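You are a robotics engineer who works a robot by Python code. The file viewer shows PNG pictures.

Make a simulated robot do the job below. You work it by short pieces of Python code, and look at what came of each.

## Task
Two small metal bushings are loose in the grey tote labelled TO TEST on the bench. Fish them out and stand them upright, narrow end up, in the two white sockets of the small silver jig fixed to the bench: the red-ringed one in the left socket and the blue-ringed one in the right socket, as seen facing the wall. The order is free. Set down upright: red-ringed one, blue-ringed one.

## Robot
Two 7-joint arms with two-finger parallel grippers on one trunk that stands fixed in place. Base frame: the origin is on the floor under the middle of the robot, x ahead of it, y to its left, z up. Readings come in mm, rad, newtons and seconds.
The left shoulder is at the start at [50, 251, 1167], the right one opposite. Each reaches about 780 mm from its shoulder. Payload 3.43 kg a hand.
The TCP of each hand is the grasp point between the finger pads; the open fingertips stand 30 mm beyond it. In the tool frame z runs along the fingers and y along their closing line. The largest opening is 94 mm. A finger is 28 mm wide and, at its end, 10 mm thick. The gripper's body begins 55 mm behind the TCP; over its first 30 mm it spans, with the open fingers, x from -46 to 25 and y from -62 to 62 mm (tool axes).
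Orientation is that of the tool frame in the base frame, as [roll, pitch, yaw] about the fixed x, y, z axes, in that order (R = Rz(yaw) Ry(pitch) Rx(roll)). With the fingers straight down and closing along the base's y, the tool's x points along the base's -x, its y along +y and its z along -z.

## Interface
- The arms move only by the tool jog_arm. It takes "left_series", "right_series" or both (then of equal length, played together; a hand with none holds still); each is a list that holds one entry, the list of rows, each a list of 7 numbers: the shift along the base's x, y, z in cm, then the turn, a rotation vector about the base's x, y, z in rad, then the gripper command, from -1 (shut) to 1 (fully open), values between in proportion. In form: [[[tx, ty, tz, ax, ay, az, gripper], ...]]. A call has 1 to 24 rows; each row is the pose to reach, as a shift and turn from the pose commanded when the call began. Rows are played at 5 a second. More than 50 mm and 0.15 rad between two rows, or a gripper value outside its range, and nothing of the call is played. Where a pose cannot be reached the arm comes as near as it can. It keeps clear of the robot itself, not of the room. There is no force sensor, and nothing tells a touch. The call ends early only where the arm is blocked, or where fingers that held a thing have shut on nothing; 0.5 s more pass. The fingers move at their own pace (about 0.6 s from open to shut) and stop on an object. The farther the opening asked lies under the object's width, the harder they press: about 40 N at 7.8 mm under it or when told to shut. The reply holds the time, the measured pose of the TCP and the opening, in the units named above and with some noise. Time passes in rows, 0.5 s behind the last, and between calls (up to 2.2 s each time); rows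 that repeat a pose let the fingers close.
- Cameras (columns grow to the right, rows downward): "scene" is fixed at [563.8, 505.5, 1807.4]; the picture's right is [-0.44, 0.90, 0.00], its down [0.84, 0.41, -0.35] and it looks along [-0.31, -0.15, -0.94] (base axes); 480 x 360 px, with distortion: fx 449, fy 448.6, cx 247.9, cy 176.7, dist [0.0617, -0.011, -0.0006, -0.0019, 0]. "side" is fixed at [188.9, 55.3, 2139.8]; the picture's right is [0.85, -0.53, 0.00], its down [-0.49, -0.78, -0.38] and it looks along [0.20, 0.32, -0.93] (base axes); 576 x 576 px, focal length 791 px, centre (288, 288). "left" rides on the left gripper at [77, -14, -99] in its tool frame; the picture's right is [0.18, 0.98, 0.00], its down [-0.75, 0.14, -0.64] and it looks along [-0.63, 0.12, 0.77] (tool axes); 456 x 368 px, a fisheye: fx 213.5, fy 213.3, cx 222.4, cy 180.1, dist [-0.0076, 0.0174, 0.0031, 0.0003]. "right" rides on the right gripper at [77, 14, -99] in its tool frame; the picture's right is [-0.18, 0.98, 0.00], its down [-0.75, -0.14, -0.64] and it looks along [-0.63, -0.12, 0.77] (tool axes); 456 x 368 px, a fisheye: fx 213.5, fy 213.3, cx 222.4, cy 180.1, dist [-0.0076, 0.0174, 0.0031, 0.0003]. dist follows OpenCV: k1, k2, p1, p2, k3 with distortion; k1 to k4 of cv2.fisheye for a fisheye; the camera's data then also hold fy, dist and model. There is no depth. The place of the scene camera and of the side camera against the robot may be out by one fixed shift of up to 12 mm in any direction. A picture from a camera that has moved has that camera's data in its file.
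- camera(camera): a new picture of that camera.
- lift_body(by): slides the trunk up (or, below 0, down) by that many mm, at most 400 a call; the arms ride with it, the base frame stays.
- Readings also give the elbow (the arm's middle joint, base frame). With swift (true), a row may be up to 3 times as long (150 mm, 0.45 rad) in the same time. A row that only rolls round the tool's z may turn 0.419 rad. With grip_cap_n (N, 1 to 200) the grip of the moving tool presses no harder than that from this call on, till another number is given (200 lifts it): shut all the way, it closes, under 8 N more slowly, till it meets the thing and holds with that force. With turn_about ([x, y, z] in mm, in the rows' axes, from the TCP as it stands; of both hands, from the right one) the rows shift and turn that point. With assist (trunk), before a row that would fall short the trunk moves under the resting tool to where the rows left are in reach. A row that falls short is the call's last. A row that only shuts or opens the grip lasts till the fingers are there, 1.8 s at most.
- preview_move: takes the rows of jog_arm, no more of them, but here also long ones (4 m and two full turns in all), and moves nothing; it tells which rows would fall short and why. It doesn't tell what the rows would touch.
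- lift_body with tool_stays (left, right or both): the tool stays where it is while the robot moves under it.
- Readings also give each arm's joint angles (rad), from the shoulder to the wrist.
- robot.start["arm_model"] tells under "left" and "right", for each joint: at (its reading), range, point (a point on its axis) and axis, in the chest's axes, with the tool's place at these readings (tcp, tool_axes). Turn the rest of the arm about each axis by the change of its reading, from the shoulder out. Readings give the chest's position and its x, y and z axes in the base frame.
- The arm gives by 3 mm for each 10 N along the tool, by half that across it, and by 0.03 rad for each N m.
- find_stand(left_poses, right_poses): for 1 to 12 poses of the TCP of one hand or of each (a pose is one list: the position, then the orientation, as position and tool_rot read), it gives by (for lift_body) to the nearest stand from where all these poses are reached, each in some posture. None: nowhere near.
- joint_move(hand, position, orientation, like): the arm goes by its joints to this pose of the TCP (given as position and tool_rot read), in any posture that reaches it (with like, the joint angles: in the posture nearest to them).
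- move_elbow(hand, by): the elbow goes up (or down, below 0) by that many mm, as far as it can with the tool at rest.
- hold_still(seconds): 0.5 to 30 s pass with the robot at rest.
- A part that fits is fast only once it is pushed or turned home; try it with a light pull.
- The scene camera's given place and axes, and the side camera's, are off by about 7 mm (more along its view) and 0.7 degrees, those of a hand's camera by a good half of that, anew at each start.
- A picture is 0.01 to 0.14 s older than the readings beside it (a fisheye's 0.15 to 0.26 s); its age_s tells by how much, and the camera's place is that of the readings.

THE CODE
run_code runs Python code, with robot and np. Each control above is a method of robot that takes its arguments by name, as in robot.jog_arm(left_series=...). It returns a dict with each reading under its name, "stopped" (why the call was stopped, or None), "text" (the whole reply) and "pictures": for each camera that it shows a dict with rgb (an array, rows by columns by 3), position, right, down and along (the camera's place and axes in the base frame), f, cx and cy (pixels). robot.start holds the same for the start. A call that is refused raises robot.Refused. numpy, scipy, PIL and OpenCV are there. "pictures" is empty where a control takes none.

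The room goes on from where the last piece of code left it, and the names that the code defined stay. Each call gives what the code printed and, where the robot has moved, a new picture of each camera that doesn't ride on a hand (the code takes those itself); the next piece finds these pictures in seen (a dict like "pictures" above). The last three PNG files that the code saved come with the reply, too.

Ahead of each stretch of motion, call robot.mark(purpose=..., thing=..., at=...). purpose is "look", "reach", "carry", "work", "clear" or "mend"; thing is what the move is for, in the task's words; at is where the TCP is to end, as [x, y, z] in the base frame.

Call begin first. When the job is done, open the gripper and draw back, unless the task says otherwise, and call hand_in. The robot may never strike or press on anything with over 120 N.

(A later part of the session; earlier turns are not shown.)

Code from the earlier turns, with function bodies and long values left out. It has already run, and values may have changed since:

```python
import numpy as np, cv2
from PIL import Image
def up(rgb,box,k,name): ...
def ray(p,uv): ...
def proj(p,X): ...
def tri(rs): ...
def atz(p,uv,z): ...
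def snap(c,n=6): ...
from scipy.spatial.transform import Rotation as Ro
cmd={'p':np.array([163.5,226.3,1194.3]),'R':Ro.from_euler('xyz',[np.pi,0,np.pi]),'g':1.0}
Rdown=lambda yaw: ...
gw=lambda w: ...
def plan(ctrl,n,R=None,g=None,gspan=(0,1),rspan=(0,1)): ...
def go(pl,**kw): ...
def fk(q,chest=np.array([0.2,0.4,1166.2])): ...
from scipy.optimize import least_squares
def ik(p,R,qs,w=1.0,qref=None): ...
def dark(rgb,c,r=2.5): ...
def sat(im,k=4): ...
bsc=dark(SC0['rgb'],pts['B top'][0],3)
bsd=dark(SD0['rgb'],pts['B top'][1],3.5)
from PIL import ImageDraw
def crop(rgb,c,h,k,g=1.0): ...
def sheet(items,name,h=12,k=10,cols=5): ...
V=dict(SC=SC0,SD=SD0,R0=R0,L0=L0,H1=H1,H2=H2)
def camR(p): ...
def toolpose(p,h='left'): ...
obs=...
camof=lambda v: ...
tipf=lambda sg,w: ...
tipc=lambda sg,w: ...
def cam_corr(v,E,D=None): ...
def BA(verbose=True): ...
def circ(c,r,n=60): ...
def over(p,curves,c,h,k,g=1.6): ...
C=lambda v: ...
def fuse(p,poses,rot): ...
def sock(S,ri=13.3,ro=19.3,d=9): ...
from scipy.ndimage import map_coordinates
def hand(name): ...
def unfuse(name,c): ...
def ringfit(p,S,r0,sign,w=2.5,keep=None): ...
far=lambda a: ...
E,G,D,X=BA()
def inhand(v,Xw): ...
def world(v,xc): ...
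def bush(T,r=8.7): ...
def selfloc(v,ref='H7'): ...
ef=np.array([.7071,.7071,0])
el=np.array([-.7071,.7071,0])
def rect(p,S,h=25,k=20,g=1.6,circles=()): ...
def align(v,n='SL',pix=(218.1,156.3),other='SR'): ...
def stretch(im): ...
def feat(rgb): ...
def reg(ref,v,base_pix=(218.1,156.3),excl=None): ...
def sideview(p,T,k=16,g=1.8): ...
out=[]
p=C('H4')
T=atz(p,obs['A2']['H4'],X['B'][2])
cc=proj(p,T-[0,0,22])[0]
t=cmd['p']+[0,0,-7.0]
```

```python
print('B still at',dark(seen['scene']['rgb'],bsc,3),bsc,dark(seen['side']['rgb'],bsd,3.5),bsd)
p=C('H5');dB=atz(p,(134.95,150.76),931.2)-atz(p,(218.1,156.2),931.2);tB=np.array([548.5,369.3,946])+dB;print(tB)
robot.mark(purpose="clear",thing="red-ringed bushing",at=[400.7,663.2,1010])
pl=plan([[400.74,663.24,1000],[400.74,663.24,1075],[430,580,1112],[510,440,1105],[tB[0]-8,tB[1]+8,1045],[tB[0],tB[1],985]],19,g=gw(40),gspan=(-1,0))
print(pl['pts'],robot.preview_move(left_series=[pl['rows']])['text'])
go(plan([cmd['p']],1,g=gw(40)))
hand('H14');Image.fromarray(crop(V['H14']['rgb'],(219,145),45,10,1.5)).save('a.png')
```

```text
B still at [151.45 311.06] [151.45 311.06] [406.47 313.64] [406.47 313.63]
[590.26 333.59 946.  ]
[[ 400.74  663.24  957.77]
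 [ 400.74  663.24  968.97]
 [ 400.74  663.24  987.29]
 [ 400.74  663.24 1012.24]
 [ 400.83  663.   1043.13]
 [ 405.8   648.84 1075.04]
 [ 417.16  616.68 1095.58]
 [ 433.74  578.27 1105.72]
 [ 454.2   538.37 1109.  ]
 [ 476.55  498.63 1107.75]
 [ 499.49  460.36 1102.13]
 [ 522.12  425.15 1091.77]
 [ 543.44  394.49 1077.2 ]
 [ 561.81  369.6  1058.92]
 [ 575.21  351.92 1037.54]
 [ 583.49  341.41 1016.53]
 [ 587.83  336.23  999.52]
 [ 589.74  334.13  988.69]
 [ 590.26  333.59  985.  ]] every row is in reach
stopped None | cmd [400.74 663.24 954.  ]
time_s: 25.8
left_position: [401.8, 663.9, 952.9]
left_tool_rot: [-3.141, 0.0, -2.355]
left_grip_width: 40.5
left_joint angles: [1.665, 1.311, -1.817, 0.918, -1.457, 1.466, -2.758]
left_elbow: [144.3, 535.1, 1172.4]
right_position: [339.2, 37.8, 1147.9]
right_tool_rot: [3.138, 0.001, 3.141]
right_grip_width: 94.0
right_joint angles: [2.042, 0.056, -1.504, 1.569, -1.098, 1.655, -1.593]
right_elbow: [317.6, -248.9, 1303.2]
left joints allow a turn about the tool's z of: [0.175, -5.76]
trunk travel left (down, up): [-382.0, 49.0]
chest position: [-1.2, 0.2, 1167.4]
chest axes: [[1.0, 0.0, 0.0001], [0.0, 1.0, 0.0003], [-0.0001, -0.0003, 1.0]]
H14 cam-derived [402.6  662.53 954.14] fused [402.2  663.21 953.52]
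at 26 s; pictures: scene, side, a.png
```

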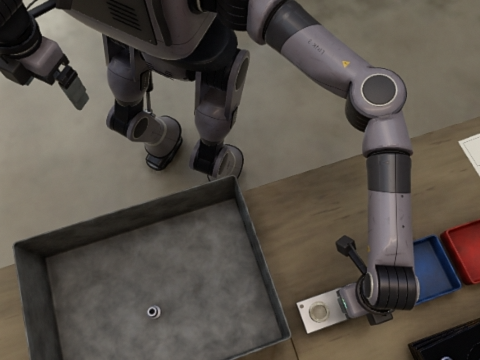

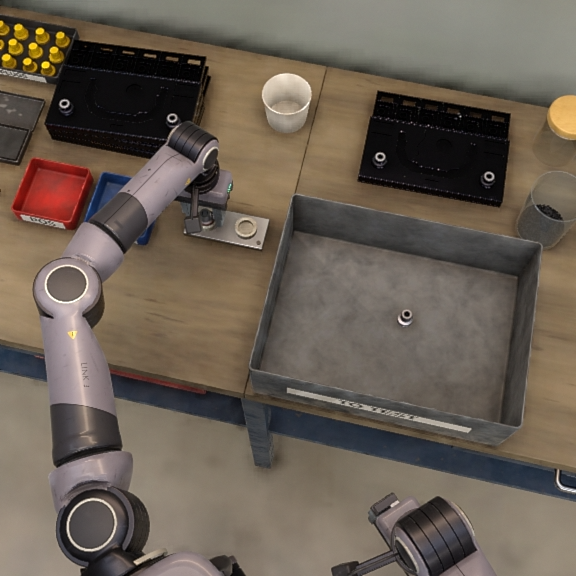

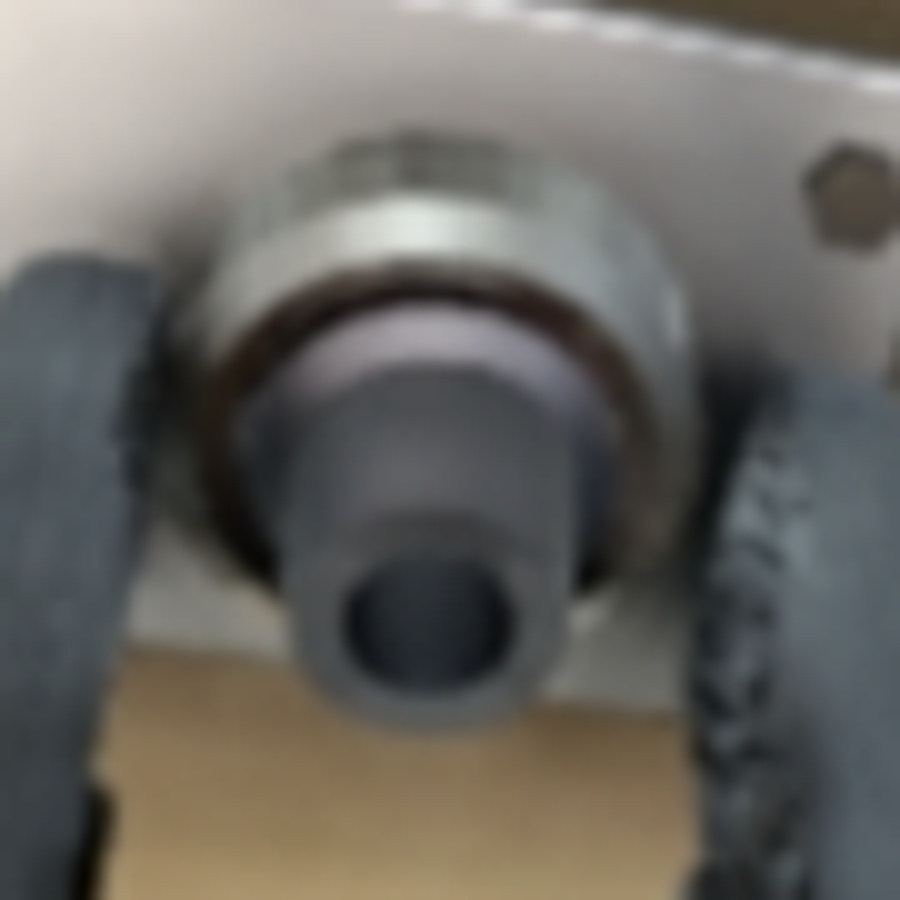

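```python
robot.mark(purpose="reach",thing="blue-ringed bushing",at=[float(x) for x in tB])
go(plan([[400.74,663.24,1000],[400.74,663.24,1075],[430,580,1112],[510,440,1105],[tB[0]-8,tB[1]+8,1045],[tB[0],tB[1],985]],19))
hand('H15');V['SD15']=snap('side');V['SC15']=snap('scene')
p=C('H15');c=dark(p['rgb'],proj(p,X['B'])[0],8);Bn=atz(p,c,931.2);print(c,Bn,'rel tcp',Bn-toolpose(V['H15'])[0],'red was',atz(C('H5'),(218.1,156.2),931.2)-toolpose(V['H5'])[0])
Image.fromarray(over(p,bush(Bn,7.9),(222,140),60,7)).save('a.png')
Image.fromarray(np.hstack([crop(V['SD15']['rgb'],(225,220),45,6,1.1),crop(V['SC15']['rgb'],(336,305),45,6,1.1)])).save('b.png')
```

```text
stopped None | cmd [590.26 333.59 985.  ]
time_s: 30.0
left_position: [588.2, 333.4, 984.5]
left_tool_rot: [3.141, 0.002, -2.356]
left_grip_width: 40.5
left_joint angles: [1.663, 0.586, -1.751, 0.897, -1.429, 1.518, -2.056]
left_elbow: [309.4, 397.3, 1187.3]
right_position: [339.3, 38.1, 1147.8]
right_tool_rot: [3.138, 0.001, 3.141]
right_grip_width: 94.0
right_joint angles: [2.044, 0.056, -1.504, 1.567, -1.098, 1.656, -1.593]
right_elbow: [314.9, -248.2, 1303.4]
left joints allow a turn about the tool's z of: [0.873, -5.061]
trunk travel left (down, up): [-382.0, 49.0]
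chest position: [1.0, 0.3, 1164.5]
chest axes: [[1.0, 0.0, 0.0], [0.0, 1.0, 0.0], [0.0, 0.0, 1.0]]
H15 cam-derived [589.35 331.98 985.09] fused [588.77 332.69 984.79]
[218.72 131.03] [587.97 332.98 931.2 ] rel tcp [ -0.8    0.29 -53.59] red was [ -1.9   -1.44 -14.13]
at 30 s; pictures: scene, side, a.png, b.png
```

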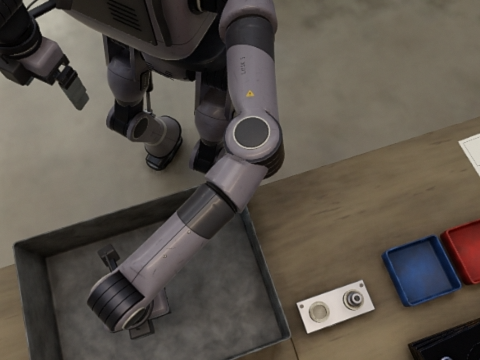

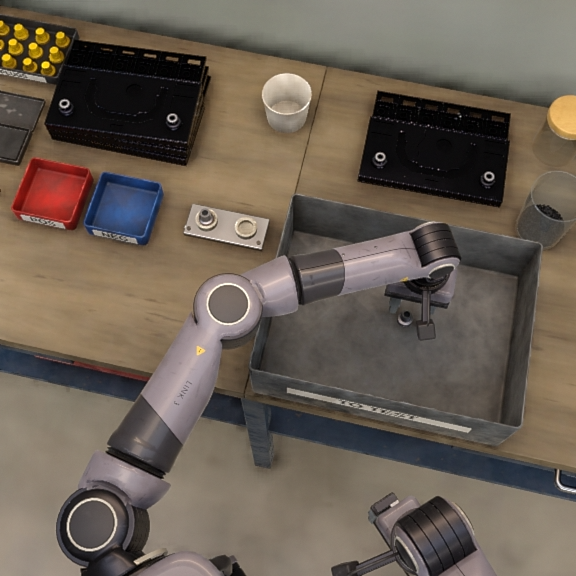

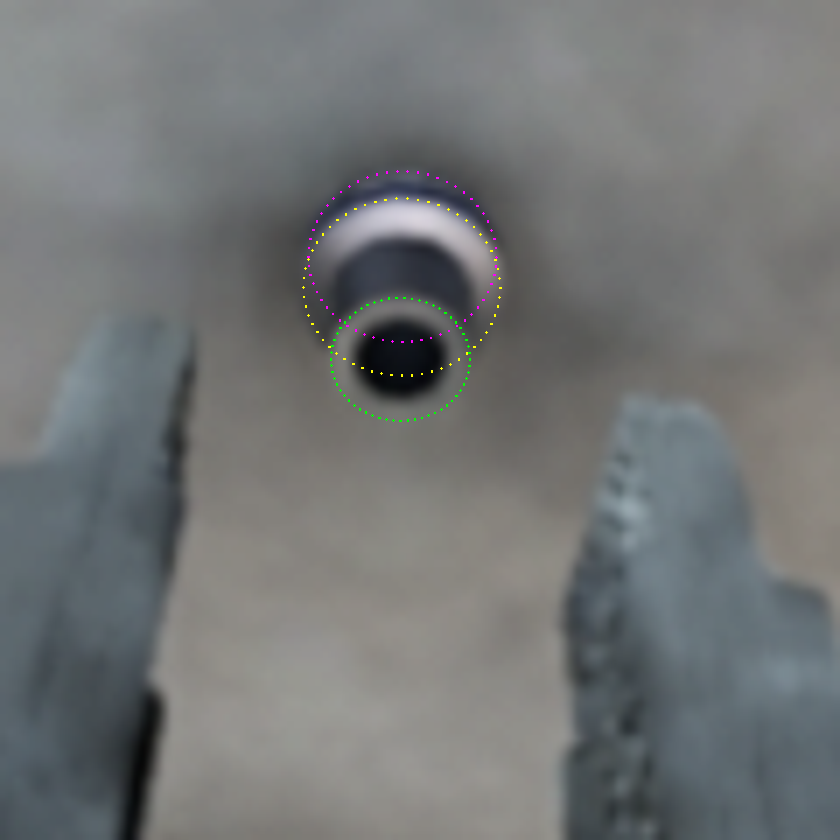

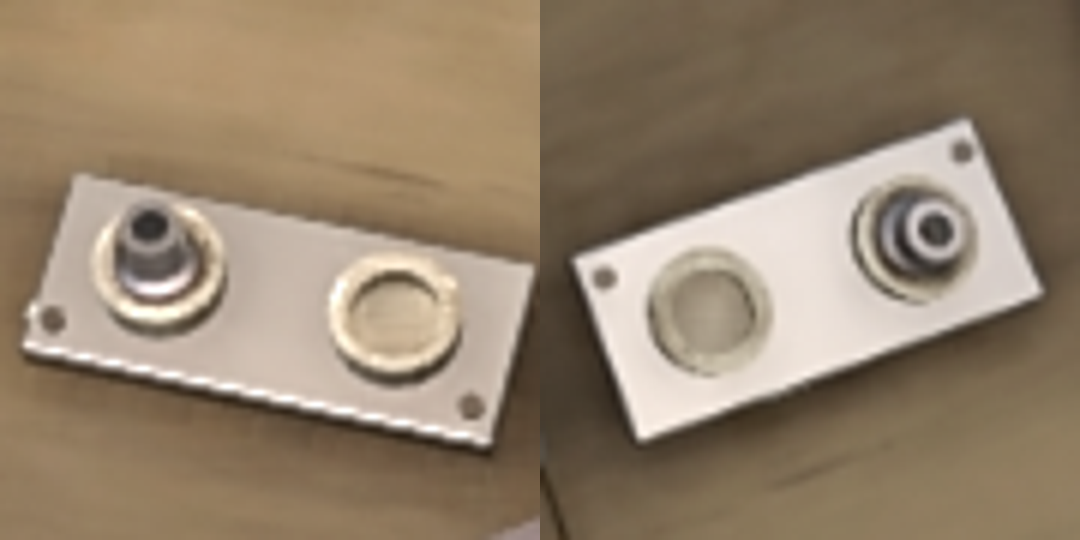

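```python
t=np.array([590.7,334.7,946]);robot.mark(purpose="reach",thing="blue-ringed bushing",at=[float(x) for x in t])
go(plan([[t[0],t[1],970],t],5))
hand('H16');p=C('H16');c16=dark(p['rgb'],proj(p,Bn)[0],10);B16=atz(p,c16,931.2);print(c16,B16,B16-toolpose(V['H16'])[0])
sdn=snap('side');still=np.linalg.norm(B16-Bn)<2.5 and p['rgb'][int(c16[1]),int(c16[0])].mean()<0.6*p['rgb'][int(c16[1])+9,int(c16[0])].mean()
print('in place',still)
if still:
    go(plan([cmd['p']],1,g=-1),grip_cap_n=35);hand('H17');c17=dark(V['H17']['rgb'],c16,9);print(c17)
    Image.fromarray(np.hstack([crop(V[v]['rgb'],(219,145),30,7,1.8) for v in('H5','H16','H17')])).save('a.png')
else: up(p['rgb'],(0,0,456,368),2,'a.png')
```

```text
stopped None | cmd [590.7 334.7 946. ]
time_s: 31.2
left_position: [590.6, 334.2, 945.1]
left_tool_rot: [-3.141, 0.0, -2.355]
left_grip_width: 40.5
left_joint angles: [1.592, 0.574, -1.756, 0.867, -1.443, 1.45, -2.072]
left_elbow: [310.6, 396.3, 1168.2]
right_position: [339.3, 38.0, 1147.8]
right_tool_rot: [3.138, 0.001, 3.141]
right_grip_width: 94.0
right_joint angles: [2.044, 0.056, -1.504, 1.567, -1.098, 1.656, -1.593]
right_elbow: [314.9, -248.2, 1303.4]
left joints allow a turn about the tool's z of: [0.873, -5.061]
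trunk travel left (down, up): [-382.0, 49.0]
chest position: [1.0, 0.3, 1164.5]
chest axes: [[1.0, 0.0, 0.0], [0.0, 1.0, 0.0], [0.0, 0.0, 1.0]]
H16 cam-derived [592.69 335.06 945.09] fused [591.65 334.63 945.09]
[218.4  153.61] [588.38 331.57 931.2 ] [ -3.27  -3.06 -13.89]
in place True
stopped None | cmd [590.7 334.7 946. ]
time_s: 32.6
left_position: [590.6, 334.2, 945.1]
left_tool_rot: [-3.141, 0.0, -2.355]
left_grip_width: 15.9
left_joint angles: [1.592, 0.574, -1.756, 0.867, -1.443, 1.45, -2.072]
left_elbow: [310.6, 396.3, 1168.2]
right_position: [339.3, 38.1, 1147.8]
right_tool_rot: [3.14, 0.001, 3.141]
right_grip_width: 94.0
right_joint angles: [2.044, 0.056, -1.504, 1.567, -1.098, 1.656, -1.593]
right_elbow: [314.9, -248.2, 1303.4]
left joints allow a turn about the tool's z of: [0.873, -5.061]
trunk travel left (down, up): [-382.0, 49.0]
chest position: [1.0, 0.3, 1164.5]
chest axes: [[1.0, 0.0, 0.0], [0.0, 1.0, 0.0], [0.0, 0.0, 1.0]]
H17 cam-derived [592.72 335.1  945.23] fused [591.66 334.65 945.16]
[218.72 155.82]
at 33 s; pictures: scene, side, a.png
```

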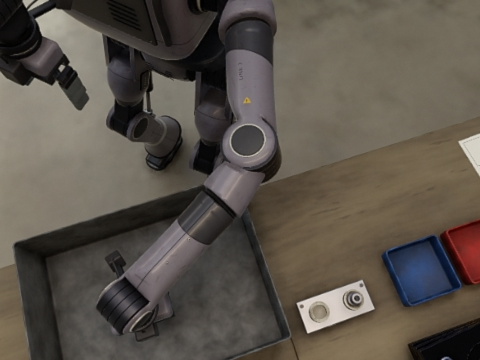

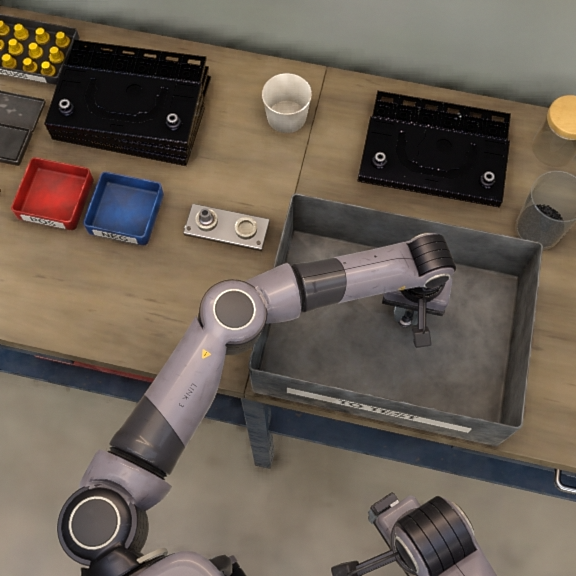

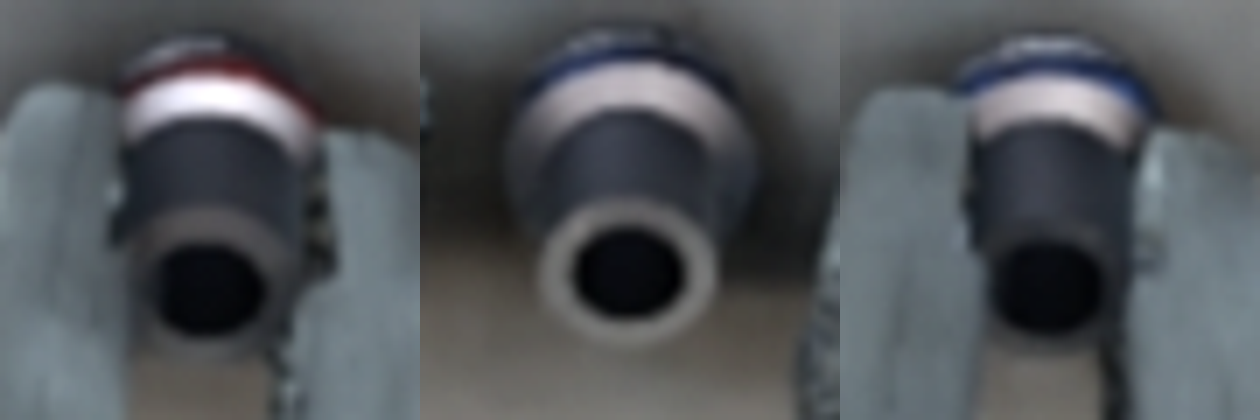

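```python
t=np.array([451.2,614.2,976])
pl=plan([[590,335.5,1000],[545,395,1090],[480,520,1120],[t[0],t[1],1115],[t[0],t[1],1060],t],22)
print(np.c_[pl['pts'],(pl['pts']-X['rimNL'])@el]);pv=robot.preview_move(left_series=[pl['rows']])['text'];print(pv)
if 'every row' in pv:
    robot.mark(purpose="carry",thing="blue-ringed bushing",at=[452,614.5,956])
    go(pl);hand('H18');up(V['H18']['rgb'],(0,0,456,368),2,'a.png')
    Image.fromarray(align('H18','SR',c17,None)).save('b.png')
```

```text
[[ 590.65  334.76  948.7  -217.22]
 [ 590.34  335.15  956.71 -216.72]
 [ 589.29  336.52  969.8  -215.01]
 [ 586.72  339.89  987.4  -210.81]
 [ 581.75  346.43 1008.49 -202.67]
 [ 573.65  357.12 1031.57 -189.38]
 [ 562.21  372.51 1054.93 -170.41]
 [ 548.14  393.91 1075.9  -145.33]
 [ 532.26  420.88 1092.34 -115.03]
 [ 515.49  451.78 1103.54  -81.33]
 [ 498.82  484.78 1110.85  -46.2 ]
 [ 483.4   518.79 1115.92  -11.25]
 [ 470.13  553.18 1117.86   22.45]
 [ 459.58  586.78 1114.91   53.67]
 [ 451.77  612.35 1097.42   77.27]
 [ 451.2   614.2  1067.43   78.98]
 [ 451.2   614.2  1040.7    78.98]
 [ 451.2   614.2  1018.05   78.98]
 [ 451.2   614.2   999.94   78.98]
 [ 451.2   614.2   986.73   78.98]
 [ 451.2   614.2   978.7    78.98]
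 [ 451.2   614.2   976.     78.98]]
every row is in reach
stopped None | cmd [451.2 614.2 976. ]
time_s: 37.4
left_position: [451.1, 614.8, 974.9]
left_tool_rot: [-3.141, 0.0, -2.355]
left_grip_width: 15.9
left_joint angles: [1.707, 1.189, -1.805, 0.932, -1.466, 1.515, -2.621]
left_elbow: [180.8, 522.4, 1174.7]
right_position: [339.4, 38.1, 1147.8]
right_tool_rot: [3.14, 0.001, 3.141]
right_grip_width: 94.0
right_joint angles: [2.044, 0.056, -1.504, 1.567, -1.098, 1.656, -1.593]
right_elbow: [314.9, -248.2, 1303.4]
left joints allow a turn about the tool's z of: [0.349, -5.585]
trunk travel left (down, up): [-382.0, 49.0]
chest position: [1.1, 0.4, 1164.5]
chest axes: [[1.0, 0.0, -0.0001], [0.0, 1.0, -0.0001], [0.0001, 0.0001, 1.0]]
H18 cam-derived [450.91 614.53 974.68] fused [451.   614.67 974.79]
SR outer (array([449.33, 612.91, 922.32]), np.float64(19.3), 0.1, 27)
held top [448.1  612.53 961.99] offset ef,el -1.14 0.6
at 37 s; pictures: scene, side, a.png, b.png
```

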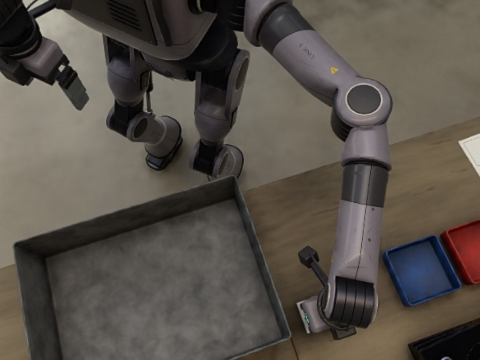

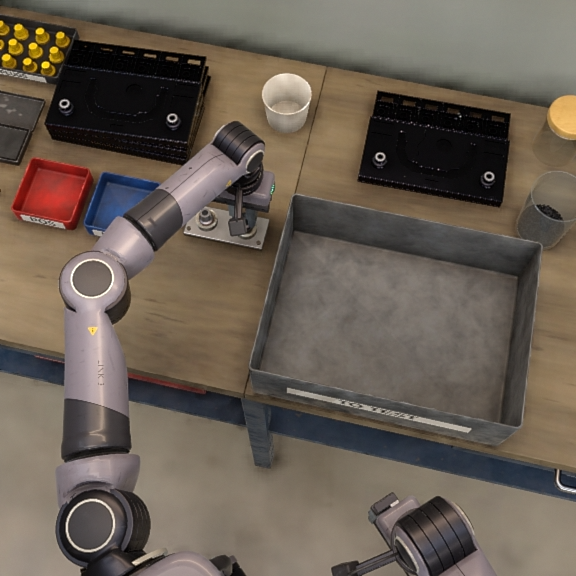

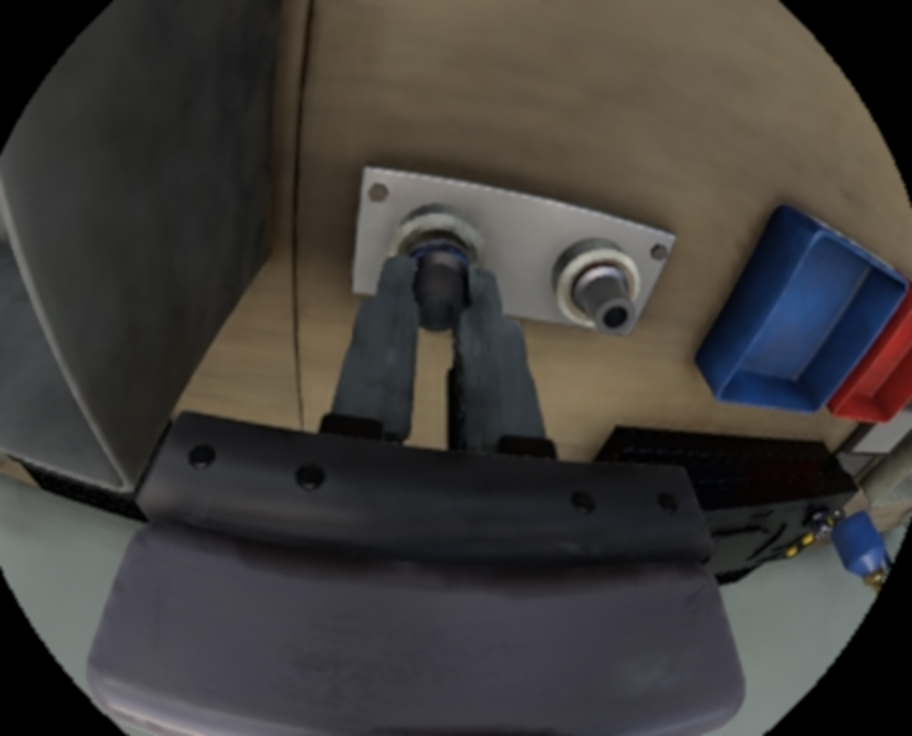

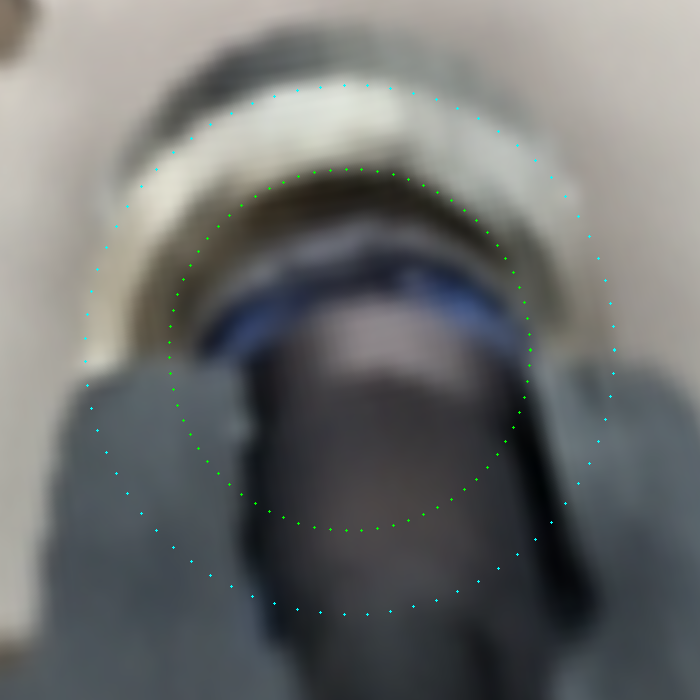

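```python
def edges(p,S,r0,sign,w):
    g=p['rgb'].astype(float).mean(2);out=[]
    for a in np.linspace(0,2*np.pi,72 if r0>10 else 24,endpoint=False):
        rr=np.arange(r0-w,r0+w,.1);u=proj(p,S+np.outer(rr,[np.cos(a),np.sin(a),0]))
        if ((u[:,0]>168)&(u[:,0]<270)&(u[:,1]>124)).any(): continue
        d=sign*np.gradient(map_coordinates(g,[u[:,1],u[:,0]],order=3));i=d.argmax()
        if 0<i<len(rr)-1 and d[i]>.7: out.append(u[i])
    return out
def loc(v):
    p0=C(v);z=np.zeros(6);t0=toolpose(V[v])[0];piv=t0-[2,2,43]
    def cam(z):
        q=dict(p0);Rr=Ro.from_rotvec(z[3:]*.003);q['position']=piv+Rr.apply(p0['position']-piv)+z[:3]
        for k in('right','down','along'):q[k]=Rr.apply(p0[k])
        return q
    for it in range(3):
        p=cam(z);Ed=[(n,r0,np.array([camR(p0).T@ray(p0,u)[1] for u in edges(p,X[n],r0,sg,w)])) for n,r0,sg,w in(('SL',19,-1,2.2),('SR',19,-1,2.2),('scrL',3.9,1,2.2),('scrR',3.9,1,2.2))]
        def f(z):
            q=cam(z);r=[z[3:]*3]
            for n,r0,d in Ed:
                d=d@camR(q).T;Q=q['position']+d*((X[n][2]-q['position'][2])/d[:,2])[:,None];r.append((np.linalg.norm(Q-X[n],axis=1)-r0)/.2)
            return np.concatenate(r)
        r=least_squares(f,z,loss='soft_l1');z=r.x
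    return cam(z),t0+z[:3],z
def foot(v,n,pix):
    q,t,z=loc(v);T=atz(q,pix,t[2]-43);d=T-X[n];print(v,'tcp',t,'foot offset ef %.2f el %.2f z %.2f'%(d@ef,d@el,d[2]),'rot',z[3:]*3);return d
for v in('H7','H8','H9','H10','H11','H12','H13'): foot(v,'SL',(218.62,134.9))
foot('H18','SR',(218.62,134.9))
hand('H18');foot('H18','SR',(218.62,134.9))
def foot_over(v,g):
    p=C(v);t=toolpose(V[v])[0];T=atz(p,(218.62,134.9),t[2]-43)+[0,0,29]
    return over(p,[(circ(T,5.1),(0,255,0)),(circ(T-[0,0,19.5],12.5),(255,255,0)),(circ(T-[0,0,29],12.5),(255,0,255))],(219,143),26,9,g)
Image.fromarray(np.vstack([np.hstack([foot_over('H5',2.2),foot_over('H17',2.2)]),np.hstack([foot_over('H7',2),foot_over('H18',2)])])).save('a.png')
```

```text
H7 tcp [402.58 662.66 973.57] foot offset ef -0.87 el 0.46 z 8.26 rot [ 0.17 -0.07 -0.6 ]
H8 tcp [403.48 662.57 963.36] foot offset ef -0.22 el -0.32 z -1.95 rot [-0.41  0.14 -0.09]
H9 tcp [403.72 663.93 964.06] foot offset ef 0.62 el 0.52 z -1.25 rot [-0.29  0.07 -1.39]
H10 tcp [404.61 664.25 963.11] foot offset ef 1.70 el -0.20 z -2.19 rot [-0.26  0.2  -0.33]
H11 tcp [404.61 664.41 963.22] foot offset ef 1.60 el 0.14 z -2.08 rot [-0.12 -0.   -0.92]
H12 tcp [403.74 664.15 959.81] foot offset ef 0.93 el 0.58 z -5.50 rot [ 0.05 -0.69  0.03]
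H13 tcp [403.83 664.13 955.44] foot offset ef 1.02 el 0.49 z -9.87 rot [-0.04  0.24  0.07]
H18 tcp [452.81 614.72 973.63] foot offset ef 0.74 el 0.85 z 8.31 rot [-0.25  1.13 -1.57]
H18 cam-derived [450.91 614.53 974.68] fused [451.   614.67 974.79]
H18 tcp [452.8  614.67 973.71] foot offset ef 0.69 el 0.83 z 8.39 rot [-0.24  1.17 -1.84]
at 37 s; pictures: a.png
```

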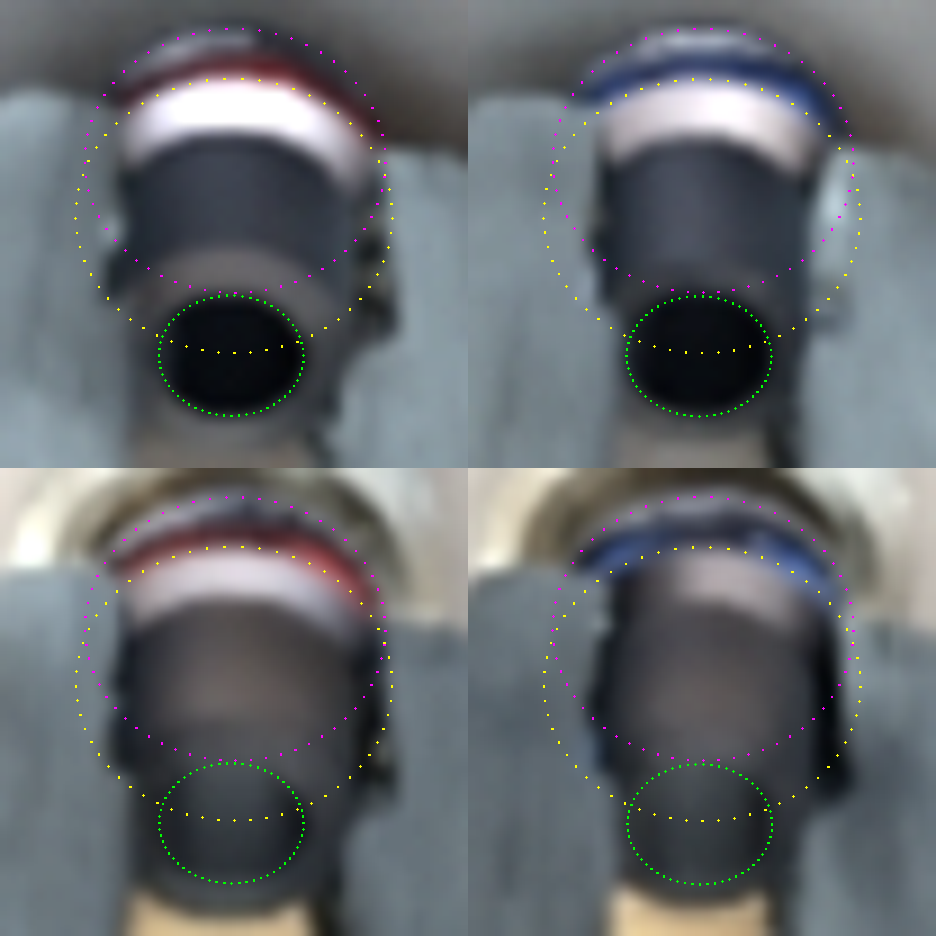

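```python
t=cmd['p']+0.1*ef-0.35*el+[0,0,-9.0]
go(plan([t],3));hand('H19');d=foot('H19','SR',(218.62,134.9))
Image.fromarray(align('H19','SR',c17,None)).save('a.png')
```

```text
stopped None | cmd [451.52 614.02 967.  ]
time_s: 38.4
left_position: [451.4, 613.3, 966.1]
left_tool_rot: [-3.141, 0.0, -2.355]
left_grip_width: 15.9
left_joint angles: [1.684, 1.187, -1.805, 0.932, -1.459, 1.494, -2.621]
left_elbow: [177.9, 519.5, 1172.1]
right_position: [339.3, 38.1, 1147.8]
right_tool_rot: [3.14, 0.001, 3.141]
right_grip_width: 94.0
right_joint angles: [2.044, 0.056, -1.504, 1.567, -1.098, 1.656, -1.593]
right_elbow: [314.9, -248.2, 1303.4]
left joints allow a turn about the tool's z of: [0.349, -5.585]
trunk travel left (down, up): [-382.0, 49.0]
chest position: [1.0, 0.3, 1164.6]
chest axes: [[1.0, 0.0, 0.0], [0.0, 1.0, 0.0], [0.0, 0.0, 1.0]]
H19 cam-derived [452.34 614.61 966.29] fused [451.87 613.95 966.19]
H19 tcp [452.58 614.11 964.69] foot offset ef 0.18 el 0.59 z -0.63 rot [-0.31  0.96 -1.3 ]
SR outer (array([450.32, 612.57, 922.32]), np.float64(18.92), 0.11, 28)
held top [448.97 611.82 953.39] offset ef,el -1.48 0.43
at 38 s; pictures: scene, side, a.png
```

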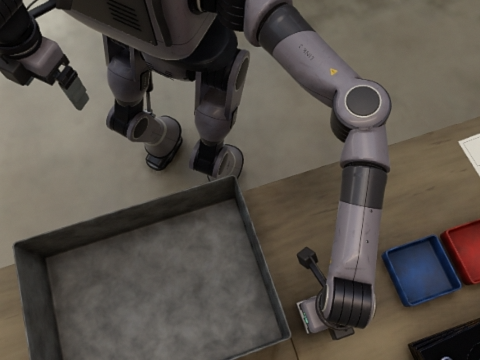

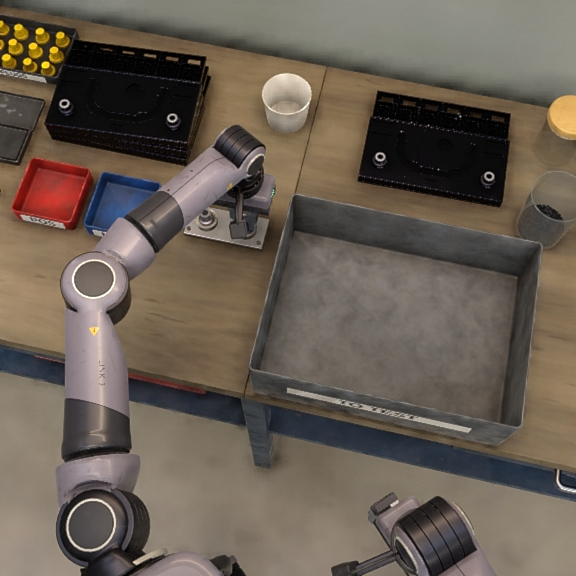

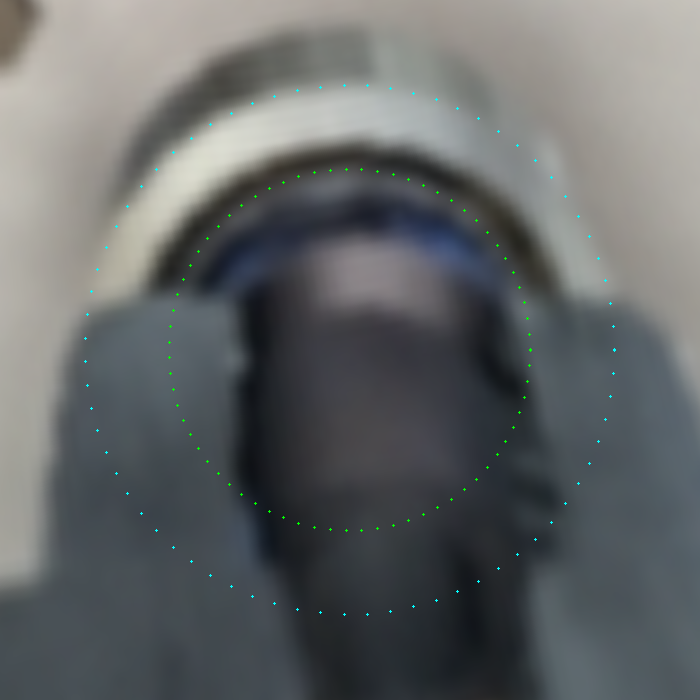

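```python
sh=0.8*ef-0.15*el
go(plan([cmd['p']+sh,cmd['p']+sh+[0,0,-1],cmd['p']+sh+[0,0,-4.5]],4));hand('H20');d=foot('H20','SR',(218.62,134.9));last='H20'
if d[2]<-3.8:
    go(plan([cmd['p']+[0,0,-9.9-d[2]-1.2]],3));hand('H21');d=foot('H21','SR',(218.62,134.9));last='H21'
Image.fromarray(align(last,'SR',c17,None)).save('a.png')
```

```text
stopped None | cmd [452.19 614.48 962.5 ]
time_s: 39.4
left_position: [452.4, 614.2, 963.5]
left_tool_rot: [-3.141, 0.0, -2.355]
left_grip_width: 15.9
left_joint angles: [1.677, 1.182, -1.805, 0.922, -1.457, 1.487, -2.625]
left_elbow: [180.9, 519.4, 1177.6]
right_position: [339.3, 38.1, 1147.8]
right_tool_rot: [3.14, 0.001, 3.141]
right_grip_width: 94.0
right_joint angles: [2.044, 0.056, -1.504, 1.567, -1.098, 1.656, -1.593]
right_elbow: [314.9, -248.2, 1303.4]
left joints allow a turn about the tool's z of: [0.349, -5.585]
trunk travel left (down, up): [-382.0, 49.0]
chest position: [1.0, 0.3, 1164.6]
chest axes: [[1.0, 0.0, 0.0], [0.0, 1.0, 0.0], [0.0, 0.0, 1.0]]
H20 cam-derived [453.04 615.05 963.65] fused [452.72 614.63 963.57]
H20 tcp [453.54 614.85 961.45] foot offset ef 1.35 el 0.39 z -3.87 rot [-0.07  2.39 -2.13]
stopped None | cmd [452.19 614.48 955.27]
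time_s: 40.3
left_position: [452.9, 614.7, 957.9]
left_tool_rot: [-3.141, 0.002, -2.355]
left_grip_width: 15.9
left_joint angles: [1.66, 1.178, -1.805, 0.916, -1.452, 1.471, -2.628]
left_elbow: [178.9, 520.0, 1174.9]
right_position: [339.0, 37.8, 1147.9]
right_tool_rot: [3.138, 0.002, 3.141]
right_grip_width: 94.0
right_joint angles: [2.044, 0.056, -1.504, 1.567, -1.098, 1.656, -1.593]
right_elbow: [314.9, -248.2, 1303.4]
left joints allow a turn about the tool's z of: [0.349, -5.585]
trunk travel left (down, up): [-382.0, 49.0]
chest position: [0.7, 0.0, 1164.7]
chest axes: [[1.0, 0.0, 0.0003], [0.0, 1.0, 0.0004], [-0.0003, -0.0004, 1.0]]
H21 cam-derived [453.5  614.61 957.97] fused [453.2  614.66 957.93]
H21 tcp [453.61 614.97 955.37] foot offset ef 1.52 el 0.46 z -9.95 rot [-0.    1.19 -1.92]
SR outer (array([450.99, 613.  , 922.32]), np.float64(19.22), 0.1, 27)
held top [450.3  612.53 945.13] offset ef,el -0.82 0.16
at 40 s; pictures: scene, side, a.png
```

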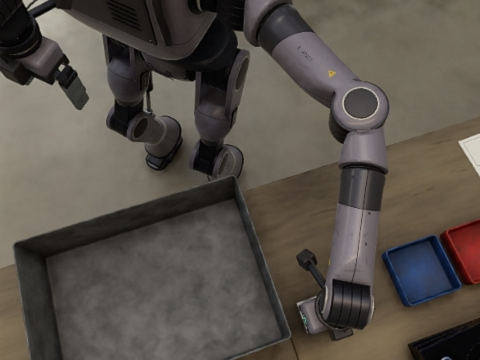

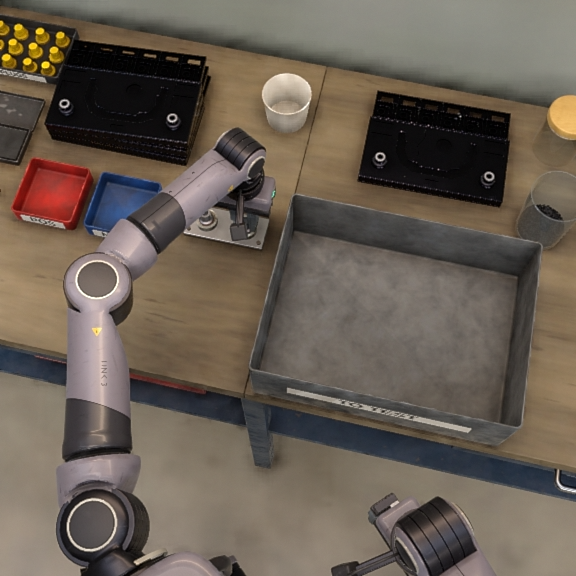

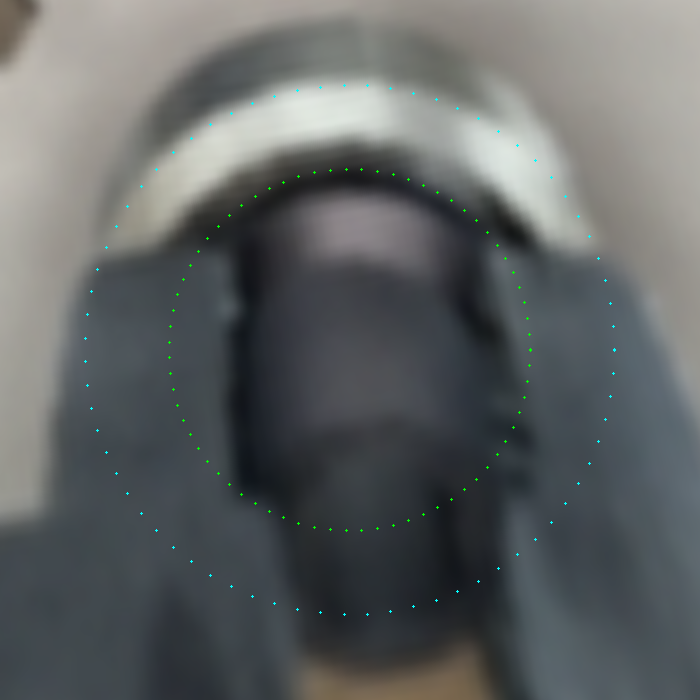

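```python
t=np.array([445,612,1090.])
robot.mark(purpose="clear",thing="blue-ringed bushing",at=[float(x) for x in t])
go(plan([cmd['p']],1,g=gw(40)))
pl=plan([cmd['p']+[0,0,40],cmd['p']+[0,0,85],t],8);print(robot.preview_move(left_series=[pl['rows']])['text'])
go(pl);hand('H22');V['SD22']=snap('side');V['SC22']=snap('scene')
q,t_,z=loc('H22')
for n in('SL','SR'):
    top=X[n]+[0,0,19.3];c=dark(q['rgb'],proj(q,top)[0],4.5);print(n,'top centre off the socket axis',atz(q,c,top[2])-top)
Image.fromarray(crop(q['rgb'],proj(q,(X['SL']+X['SR'])/2)[0],70,7,1.3)).save('a.png')
Image.fromarray(crop(V['SD22']['rgb'],(226,222),48,9,1.1)).save('b.png')
```

```text
stopped None | cmd [452.19 614.48 955.27]
time_s: 41.2
left_position: [450.9, 614.7, 954.8]
left_tool_rot: [-3.141, 0.0, -2.355]
left_grip_width: 39.9
left_joint angles: [1.656, 1.183, -1.805, 0.927, -1.452, 1.466, -2.623]
left_elbow: [182.3, 516.7, 1171.9]
right_position: [339.3, 38.1, 1147.9]
right_tool_rot: [3.138, 0.001, 3.141]
right_grip_width: 94.0
right_joint angles: [2.044, 0.056, -1.504, 1.567, -1.098, 1.656, -1.593]
right_elbow: [314.9, -248.2, 1303.4]
left joints allow a turn about the tool's z of: [0.349, -5.585]
trunk travel left (down, up): [-382.0, 49.0]
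chest position: [1.0, 0.3, 1164.5]
chest axes: [[1.0, 0.0, 0.0], [0.0, 1.0, 0.0], [0.0, 0.0, 1.0]]
every row is in reach
stopped None | cmd [ 445.  612. 1090.]
time_s: 43.4
left_position: [444.3, 613.5, 1090.5]
left_tool_rot: [-3.141, 0.002, -2.355]
left_grip_width: 39.9
left_joint angles: [1.981, 1.148, -1.798, 0.878, -1.539, 1.791, -2.642]
left_elbow: [178.0, 512.9, 1217.5]
right_position: [339.3, 38.1, 1147.8]
right_tool_rot: [3.14, 0.001, 3.141]
right_grip_width: 94.0
right_joint angles: [2.044, 0.056, -1.503, 1.567, -1.096, 1.658, -1.593]
right_elbow: [314.9, -248.2, 1303.4]
left joints allow a turn about the tool's z of: [0.349, -5.585]
trunk travel left (down, up): [-382.0, 49.0]
chest position: [-1.2, 0.4, 1165.1]
chest axes: [[1.0, 0.0, 0.0], [0.0, 1.0, 0.0], [0.0, 0.0, 1.0]]
H22 cam-derived [ 444.84  613.34 1091.06] fused [ 444.57  613.42 1090.78]
SL top centre off the socket axis [-0.19  1.7   0.  ]
SR top centre off the socket axis [1.24 0.62 0.  ]
at 43 s; pictures: scene, side, a.png, b.png
```

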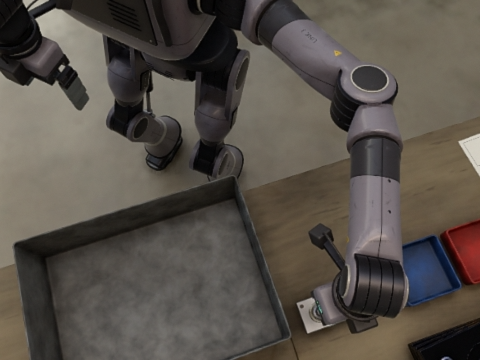

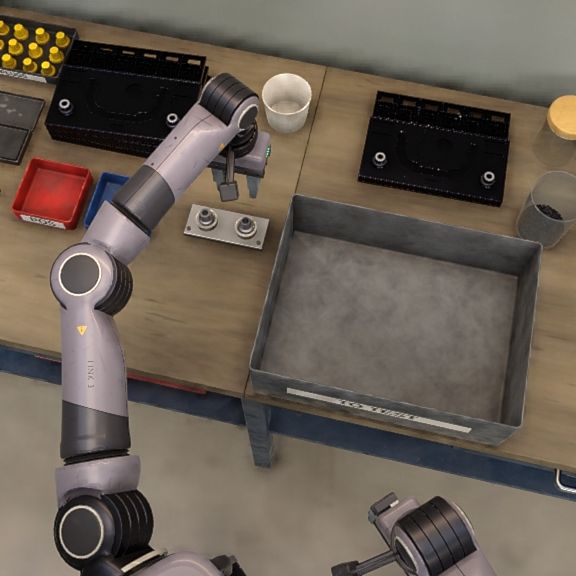

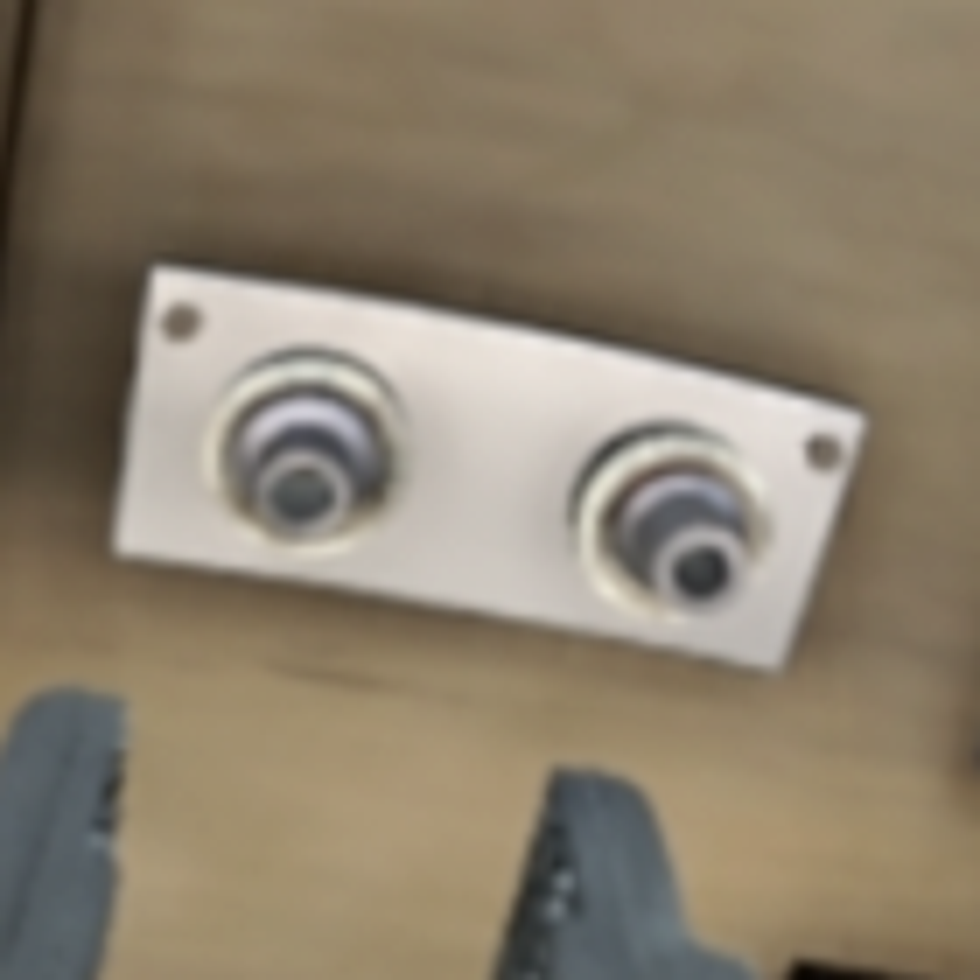

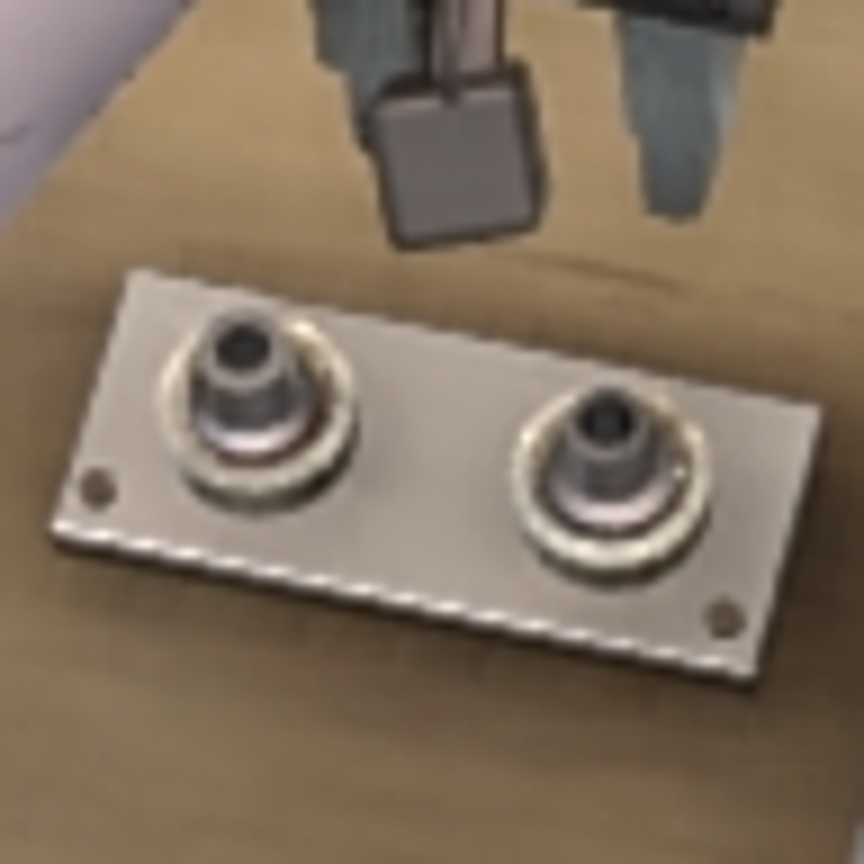

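Request:
hand_in()

```text
Handed in.
```

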